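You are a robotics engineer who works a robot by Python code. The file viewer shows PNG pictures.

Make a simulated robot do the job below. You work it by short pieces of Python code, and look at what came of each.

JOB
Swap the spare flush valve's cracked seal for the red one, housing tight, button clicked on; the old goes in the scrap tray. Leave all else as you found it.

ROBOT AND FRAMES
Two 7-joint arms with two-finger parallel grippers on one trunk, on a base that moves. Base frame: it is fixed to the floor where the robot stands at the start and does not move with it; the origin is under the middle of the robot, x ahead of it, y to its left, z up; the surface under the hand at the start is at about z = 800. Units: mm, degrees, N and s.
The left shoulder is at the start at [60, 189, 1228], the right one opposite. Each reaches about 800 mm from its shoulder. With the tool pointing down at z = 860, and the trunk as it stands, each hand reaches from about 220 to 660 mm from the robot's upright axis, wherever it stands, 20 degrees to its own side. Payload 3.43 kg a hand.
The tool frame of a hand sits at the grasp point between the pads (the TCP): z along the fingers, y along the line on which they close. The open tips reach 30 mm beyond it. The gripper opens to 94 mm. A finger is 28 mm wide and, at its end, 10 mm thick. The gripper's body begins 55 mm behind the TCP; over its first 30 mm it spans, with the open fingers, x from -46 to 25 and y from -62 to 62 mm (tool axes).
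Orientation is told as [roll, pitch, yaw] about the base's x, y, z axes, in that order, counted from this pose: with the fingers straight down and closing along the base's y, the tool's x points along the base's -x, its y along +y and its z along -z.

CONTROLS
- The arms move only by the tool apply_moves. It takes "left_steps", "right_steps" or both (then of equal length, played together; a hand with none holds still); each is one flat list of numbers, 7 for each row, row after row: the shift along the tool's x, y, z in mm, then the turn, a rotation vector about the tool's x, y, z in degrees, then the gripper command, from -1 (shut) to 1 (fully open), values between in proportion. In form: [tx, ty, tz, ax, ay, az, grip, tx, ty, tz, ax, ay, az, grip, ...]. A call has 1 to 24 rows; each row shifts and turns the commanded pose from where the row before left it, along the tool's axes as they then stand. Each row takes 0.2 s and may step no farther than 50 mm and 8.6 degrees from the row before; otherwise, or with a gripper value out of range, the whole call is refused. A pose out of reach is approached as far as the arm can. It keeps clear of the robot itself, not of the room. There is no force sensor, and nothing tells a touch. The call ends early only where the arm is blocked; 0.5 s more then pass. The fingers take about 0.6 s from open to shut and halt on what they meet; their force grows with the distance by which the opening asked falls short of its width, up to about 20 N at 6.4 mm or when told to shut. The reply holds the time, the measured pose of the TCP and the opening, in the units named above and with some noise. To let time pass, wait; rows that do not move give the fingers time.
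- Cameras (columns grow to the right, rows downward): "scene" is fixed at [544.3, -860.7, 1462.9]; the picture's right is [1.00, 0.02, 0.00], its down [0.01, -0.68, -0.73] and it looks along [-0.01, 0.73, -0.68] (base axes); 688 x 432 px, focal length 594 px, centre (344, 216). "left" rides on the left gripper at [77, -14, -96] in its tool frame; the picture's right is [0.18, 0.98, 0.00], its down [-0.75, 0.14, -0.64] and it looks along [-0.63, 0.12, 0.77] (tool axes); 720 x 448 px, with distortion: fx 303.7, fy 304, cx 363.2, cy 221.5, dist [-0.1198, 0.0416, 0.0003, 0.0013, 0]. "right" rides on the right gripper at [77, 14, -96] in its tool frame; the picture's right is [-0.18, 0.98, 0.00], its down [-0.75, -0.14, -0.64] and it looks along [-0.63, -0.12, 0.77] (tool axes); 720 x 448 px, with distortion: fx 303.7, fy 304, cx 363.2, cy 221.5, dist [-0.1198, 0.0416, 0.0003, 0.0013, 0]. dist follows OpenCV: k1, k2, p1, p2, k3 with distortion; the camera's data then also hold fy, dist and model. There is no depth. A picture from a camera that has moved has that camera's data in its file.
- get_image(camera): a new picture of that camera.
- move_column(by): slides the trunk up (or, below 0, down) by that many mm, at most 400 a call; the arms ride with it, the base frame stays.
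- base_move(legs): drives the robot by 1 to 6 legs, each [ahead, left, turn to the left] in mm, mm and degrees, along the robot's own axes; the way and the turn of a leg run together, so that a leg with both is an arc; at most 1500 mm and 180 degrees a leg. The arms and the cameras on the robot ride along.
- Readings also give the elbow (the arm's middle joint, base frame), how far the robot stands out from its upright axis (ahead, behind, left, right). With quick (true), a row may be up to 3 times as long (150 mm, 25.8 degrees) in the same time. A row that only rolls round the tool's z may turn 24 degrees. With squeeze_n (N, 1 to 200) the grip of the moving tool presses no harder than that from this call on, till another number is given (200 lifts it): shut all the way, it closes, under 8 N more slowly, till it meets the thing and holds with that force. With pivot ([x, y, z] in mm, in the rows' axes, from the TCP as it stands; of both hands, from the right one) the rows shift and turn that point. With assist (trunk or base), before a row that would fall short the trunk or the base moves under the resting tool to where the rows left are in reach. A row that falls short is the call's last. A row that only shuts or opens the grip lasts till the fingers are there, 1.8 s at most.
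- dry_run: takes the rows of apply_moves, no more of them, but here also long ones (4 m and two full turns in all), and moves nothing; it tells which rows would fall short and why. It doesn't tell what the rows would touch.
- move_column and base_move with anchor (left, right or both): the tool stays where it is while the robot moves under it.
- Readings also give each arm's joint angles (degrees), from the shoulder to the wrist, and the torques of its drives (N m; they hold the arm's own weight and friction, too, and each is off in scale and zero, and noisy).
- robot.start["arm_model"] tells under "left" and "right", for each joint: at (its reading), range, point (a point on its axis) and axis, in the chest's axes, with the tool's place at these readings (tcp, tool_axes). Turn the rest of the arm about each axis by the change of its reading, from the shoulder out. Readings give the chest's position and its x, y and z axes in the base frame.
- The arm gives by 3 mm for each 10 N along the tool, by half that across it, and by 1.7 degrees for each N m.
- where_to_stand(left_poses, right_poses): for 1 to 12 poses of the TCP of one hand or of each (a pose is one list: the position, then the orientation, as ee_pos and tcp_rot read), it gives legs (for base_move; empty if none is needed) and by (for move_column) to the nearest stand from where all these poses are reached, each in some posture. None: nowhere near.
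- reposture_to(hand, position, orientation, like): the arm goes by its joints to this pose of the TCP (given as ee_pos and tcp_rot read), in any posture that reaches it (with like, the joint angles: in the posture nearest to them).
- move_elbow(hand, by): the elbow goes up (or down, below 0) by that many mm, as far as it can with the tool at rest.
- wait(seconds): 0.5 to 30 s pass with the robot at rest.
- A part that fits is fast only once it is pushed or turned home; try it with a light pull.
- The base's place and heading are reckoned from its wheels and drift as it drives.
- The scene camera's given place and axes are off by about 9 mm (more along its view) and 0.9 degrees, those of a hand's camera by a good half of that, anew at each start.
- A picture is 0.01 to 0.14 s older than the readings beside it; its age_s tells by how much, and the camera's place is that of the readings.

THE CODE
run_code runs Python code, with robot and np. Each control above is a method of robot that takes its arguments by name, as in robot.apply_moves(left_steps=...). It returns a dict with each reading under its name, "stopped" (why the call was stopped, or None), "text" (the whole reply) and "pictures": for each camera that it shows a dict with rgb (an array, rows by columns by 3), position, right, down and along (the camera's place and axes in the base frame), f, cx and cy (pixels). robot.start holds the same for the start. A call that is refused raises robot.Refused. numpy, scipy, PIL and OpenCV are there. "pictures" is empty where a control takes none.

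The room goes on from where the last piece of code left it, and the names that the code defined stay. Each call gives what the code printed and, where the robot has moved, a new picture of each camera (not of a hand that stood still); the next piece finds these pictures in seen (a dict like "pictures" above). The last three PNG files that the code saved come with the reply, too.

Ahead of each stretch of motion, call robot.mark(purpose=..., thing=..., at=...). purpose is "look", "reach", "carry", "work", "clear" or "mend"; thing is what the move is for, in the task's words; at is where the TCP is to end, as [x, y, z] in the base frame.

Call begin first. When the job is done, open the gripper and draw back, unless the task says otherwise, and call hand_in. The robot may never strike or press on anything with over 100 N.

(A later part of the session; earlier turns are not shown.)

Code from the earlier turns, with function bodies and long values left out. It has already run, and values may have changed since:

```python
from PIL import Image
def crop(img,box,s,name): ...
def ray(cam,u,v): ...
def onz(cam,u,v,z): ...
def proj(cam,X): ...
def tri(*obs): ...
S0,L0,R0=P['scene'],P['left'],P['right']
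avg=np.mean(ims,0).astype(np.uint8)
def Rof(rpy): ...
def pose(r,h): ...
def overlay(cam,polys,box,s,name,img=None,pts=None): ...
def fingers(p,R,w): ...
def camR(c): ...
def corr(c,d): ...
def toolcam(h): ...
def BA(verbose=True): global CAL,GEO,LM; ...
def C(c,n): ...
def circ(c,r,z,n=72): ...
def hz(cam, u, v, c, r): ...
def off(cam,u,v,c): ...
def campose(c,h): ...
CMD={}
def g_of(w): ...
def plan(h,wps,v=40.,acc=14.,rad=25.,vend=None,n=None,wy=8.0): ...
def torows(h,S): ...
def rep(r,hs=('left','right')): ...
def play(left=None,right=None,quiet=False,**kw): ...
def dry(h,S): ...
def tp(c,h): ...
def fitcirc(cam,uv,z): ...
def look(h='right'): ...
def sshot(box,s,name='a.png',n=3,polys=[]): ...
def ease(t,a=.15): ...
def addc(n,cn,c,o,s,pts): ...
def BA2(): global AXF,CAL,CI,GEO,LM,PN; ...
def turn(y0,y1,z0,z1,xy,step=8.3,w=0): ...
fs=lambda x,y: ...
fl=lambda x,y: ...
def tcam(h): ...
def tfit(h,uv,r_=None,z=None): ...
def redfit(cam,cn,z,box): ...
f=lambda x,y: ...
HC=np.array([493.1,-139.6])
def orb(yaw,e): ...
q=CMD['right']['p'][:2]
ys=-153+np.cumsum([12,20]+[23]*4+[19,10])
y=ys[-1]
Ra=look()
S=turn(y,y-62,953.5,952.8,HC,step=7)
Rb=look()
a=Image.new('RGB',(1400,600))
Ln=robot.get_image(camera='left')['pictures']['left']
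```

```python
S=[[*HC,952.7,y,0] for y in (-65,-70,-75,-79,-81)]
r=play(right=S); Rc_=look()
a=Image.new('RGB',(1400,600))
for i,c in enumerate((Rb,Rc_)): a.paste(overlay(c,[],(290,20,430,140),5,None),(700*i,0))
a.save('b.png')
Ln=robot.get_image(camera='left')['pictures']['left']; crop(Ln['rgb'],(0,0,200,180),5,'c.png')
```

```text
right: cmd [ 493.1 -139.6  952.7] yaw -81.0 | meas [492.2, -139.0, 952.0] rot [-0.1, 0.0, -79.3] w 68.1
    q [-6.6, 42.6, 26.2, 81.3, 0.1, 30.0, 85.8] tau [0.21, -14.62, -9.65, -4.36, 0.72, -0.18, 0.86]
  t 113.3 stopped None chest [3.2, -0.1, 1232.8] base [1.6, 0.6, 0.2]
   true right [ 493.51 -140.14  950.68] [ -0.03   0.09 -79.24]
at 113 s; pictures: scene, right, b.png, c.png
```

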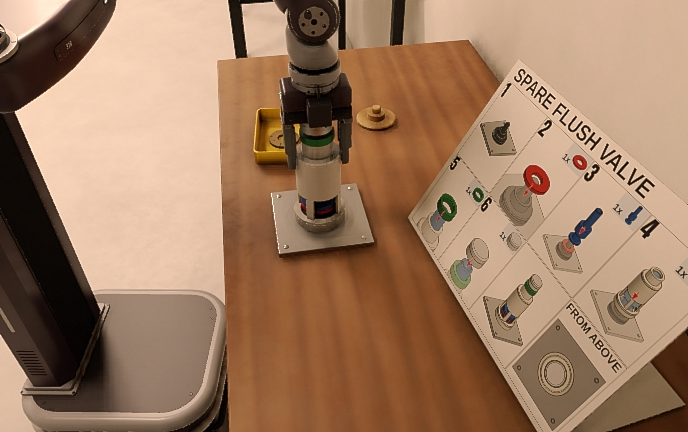

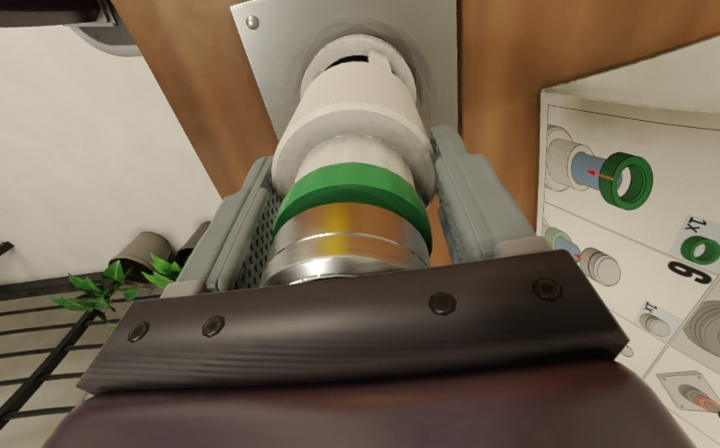

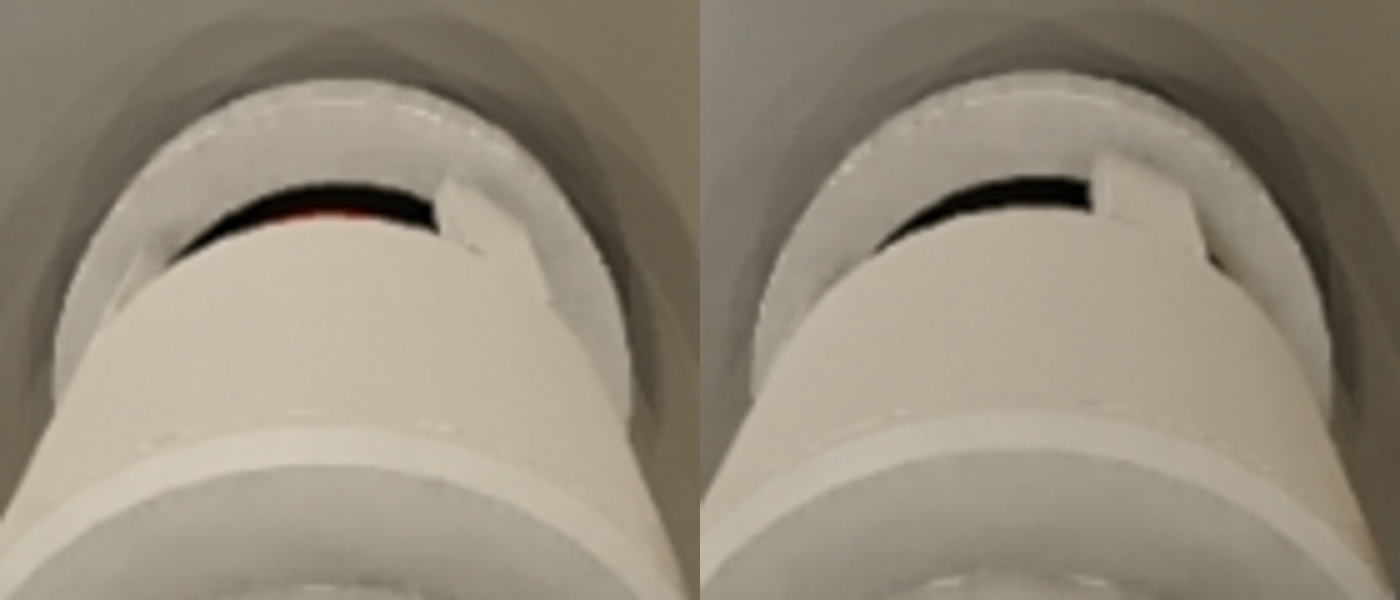

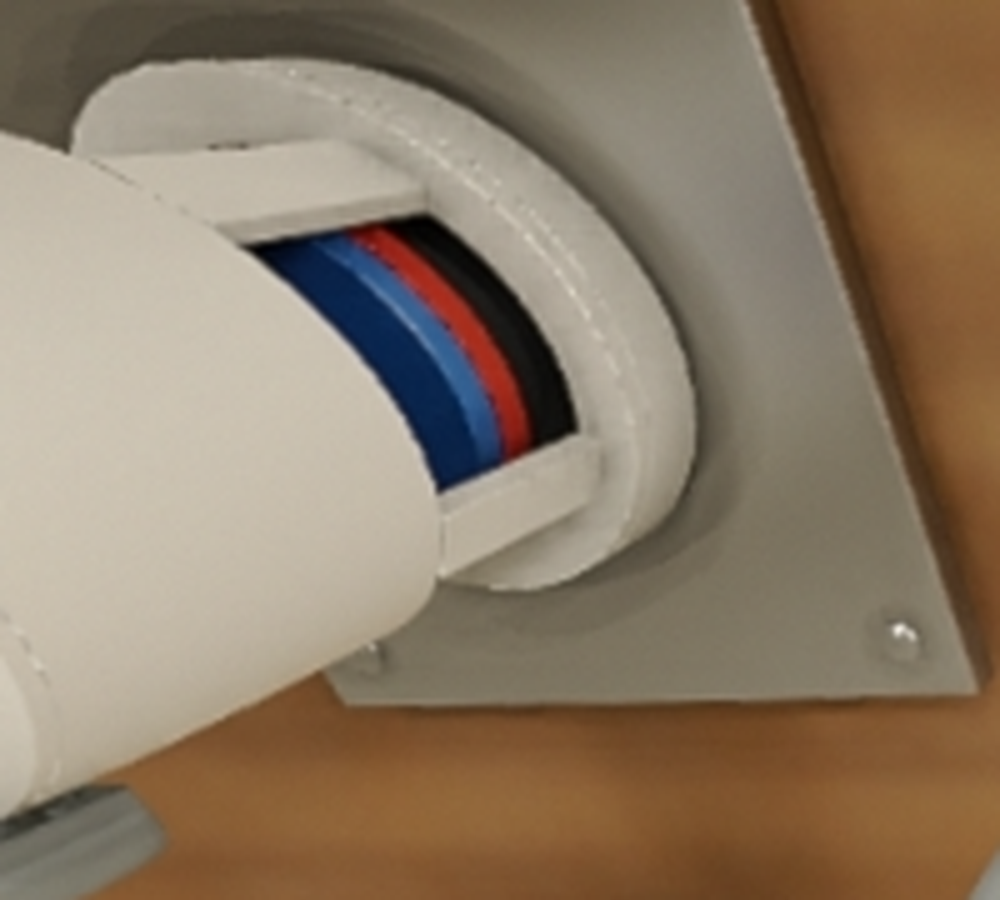

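```python
robot.mark(purpose='clear',thing='housing',at=[430,-250,1065])
r=play(right=[[*HC,952.7,-81,90]],quiet=True)
S=plan('right',[(*HC,1065,-50,92,22),(430,-250,1065,-10,94)],v=30,acc=8,rad=18,wy=8)
print(S)
d=robot.dry_run(right_steps=torows('right',S))['text']; print(d,len(S))
if 'every row' in d:
    r=play(right=S); Rz=look()
    im3=np.mean([robot.get_image(camera='scene')['pictures']['scene']['rgb'].astype(float) for i in range(8)],0).astype(np.uint8)
    box=(285,100,355,240)
    a=Image.new('RGB',(1120,1120))
    a.paste(overlay(C(S0,'scene'),[],box,8,None,img=avg),(0,0));a.paste(overlay(C(S0,'scene'),[],box,8,None,img=im3),(560,0));a.save('a.png')
    box=(240,90,410,265)
    a=Image.new('RGB',(1360,700))
    a.paste(overlay(C(S0,'scene'),[],box,4,None,img=avg),(0,0));a.paste(overlay(C(S0,'scene'),[],box,4,None,img=im3),(680,0));a.save('b.png')
    Ln=robot.get_image(camera='left')['pictures']['left']; Image.fromarray(Ln['rgb']).resize((1440,896),Image.LANCZOS).save('c.png')
```

```text
[[ 493.1  -139.6   958.91  -79.28   90.11]
 [ 493.1  -139.6   971.8   -75.73   90.34]
 [ 493.1  -139.6   990.62  -70.53   90.68]
 [ 493.1  -139.6  1010.37  -65.08   91.03]
 [ 493.1  -139.6  1030.13  -59.63   91.38]
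 [ 493.04 -139.7  1049.75  -54.17   91.73]
 [ 489.8  -145.37 1062.23  -48.68   92.06]
 [ 480.35 -161.91 1065.    -41.92   92.4 ]
 [ 468.62 -182.43 1065.    -34.48   92.78]
 [ 456.89 -202.95 1065.    -27.05   93.15]
 [ 445.9  -222.19 1065.    -20.08   93.5 ]
 [ 437.69 -236.54 1065.    -14.88   93.76]
 [ 432.39 -245.81 1065.    -11.52   93.92]
 [ 430.   -250.   1065.    -10.     94.  ]]
every row is in reach 14
right: cmd [ 430. -250. 1065.] yaw -10.0 | meas [428.9, -250.1, 1063.6] rot [0.2, -0.2, -9.8] w 93.6
    q [9.5, 18.5, 26.5, 99.8, 0.3, 34.9, 0.1] tau [-0.45, -10.44, -8.81, -4.59, -0.01, 0.12, 0.03]
  t 117.0 stopped None chest [2.9, -0.3, 1232.8] base [1.6, 0.6, 0.2]
   true right [ 429.99 -249.3  1063.95] [ 0.33 -0.02 -9.78]
at 117 s; pictures: scene, right, a.png, b.png, c.png
```

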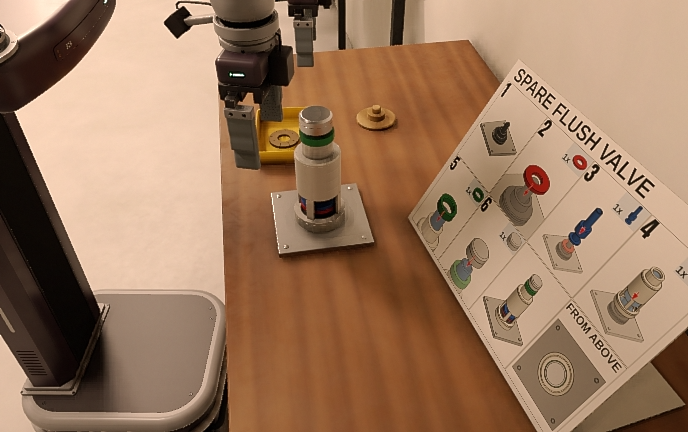

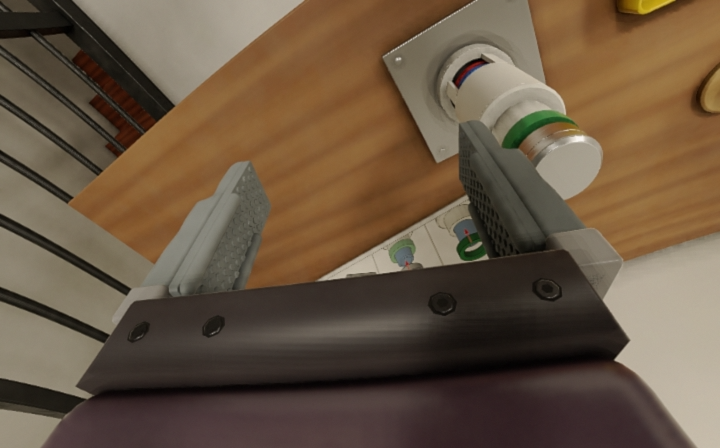

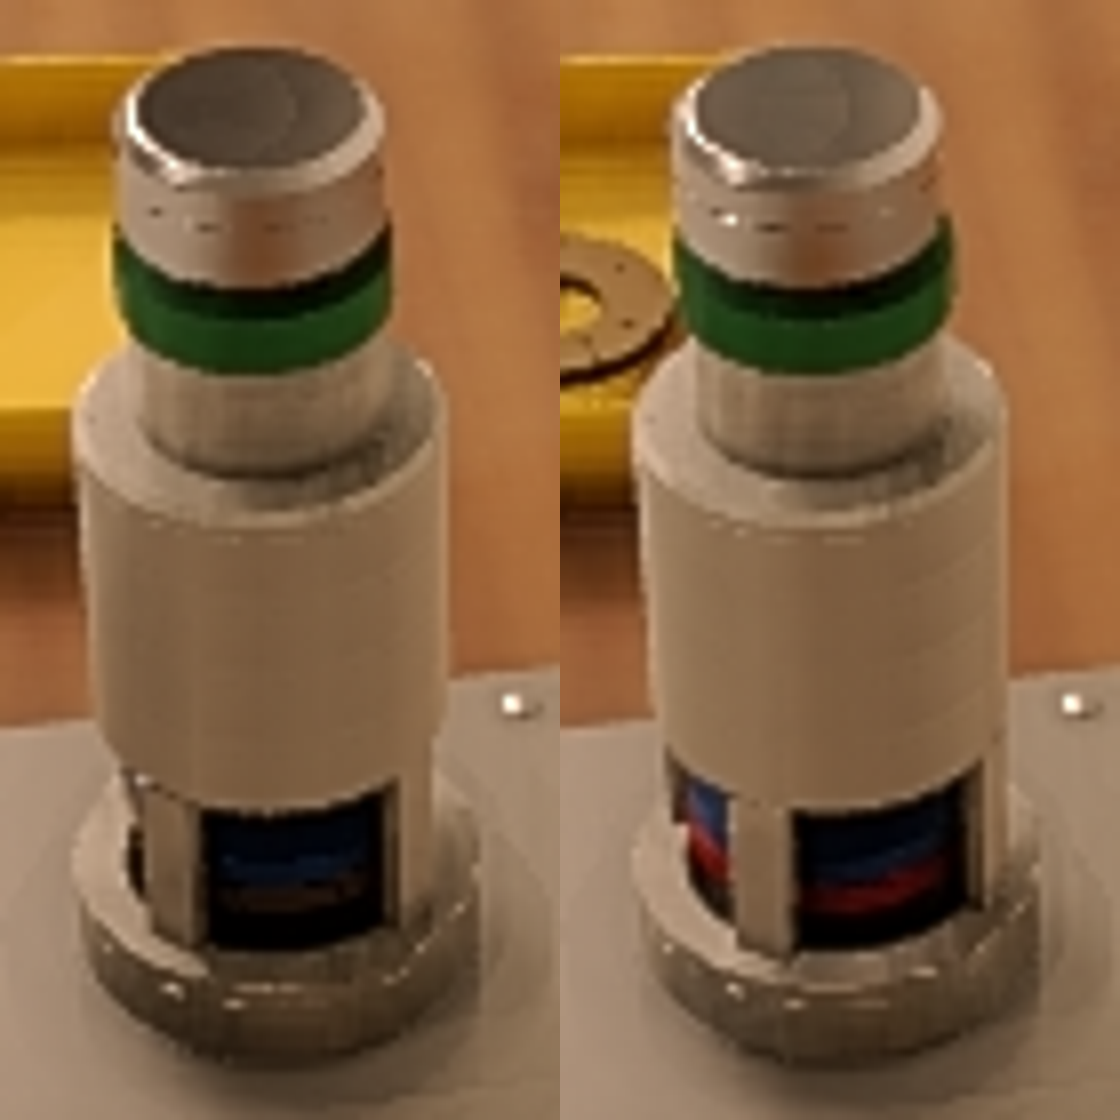

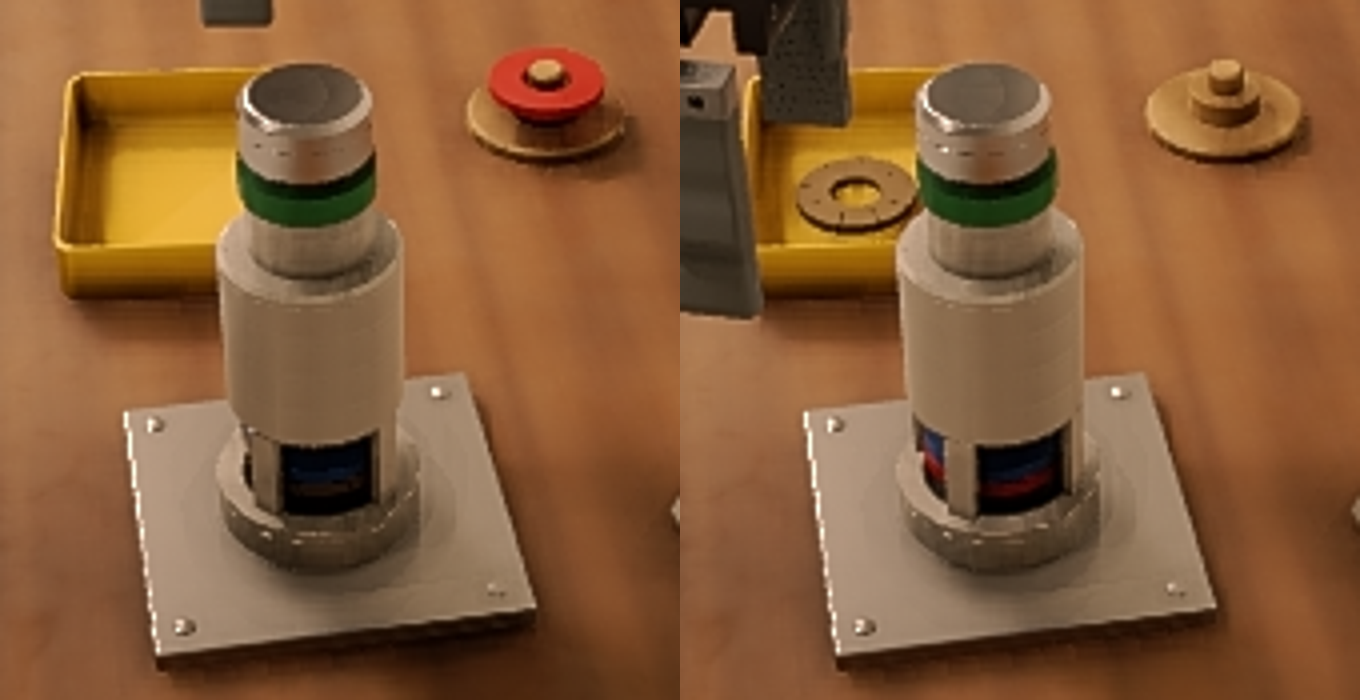

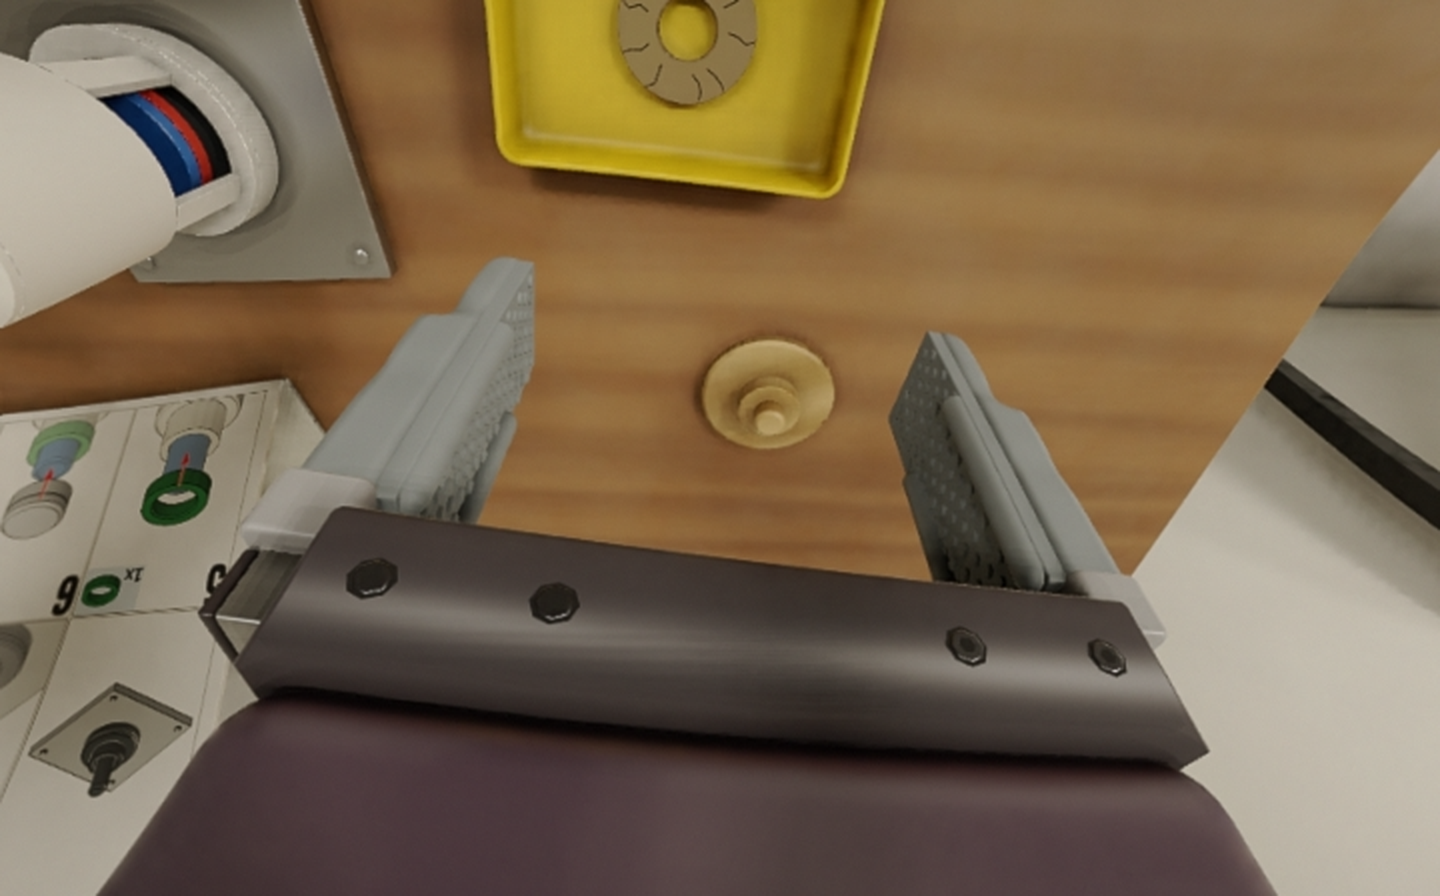

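Request:
hand_in()

```text
Handed in.
```

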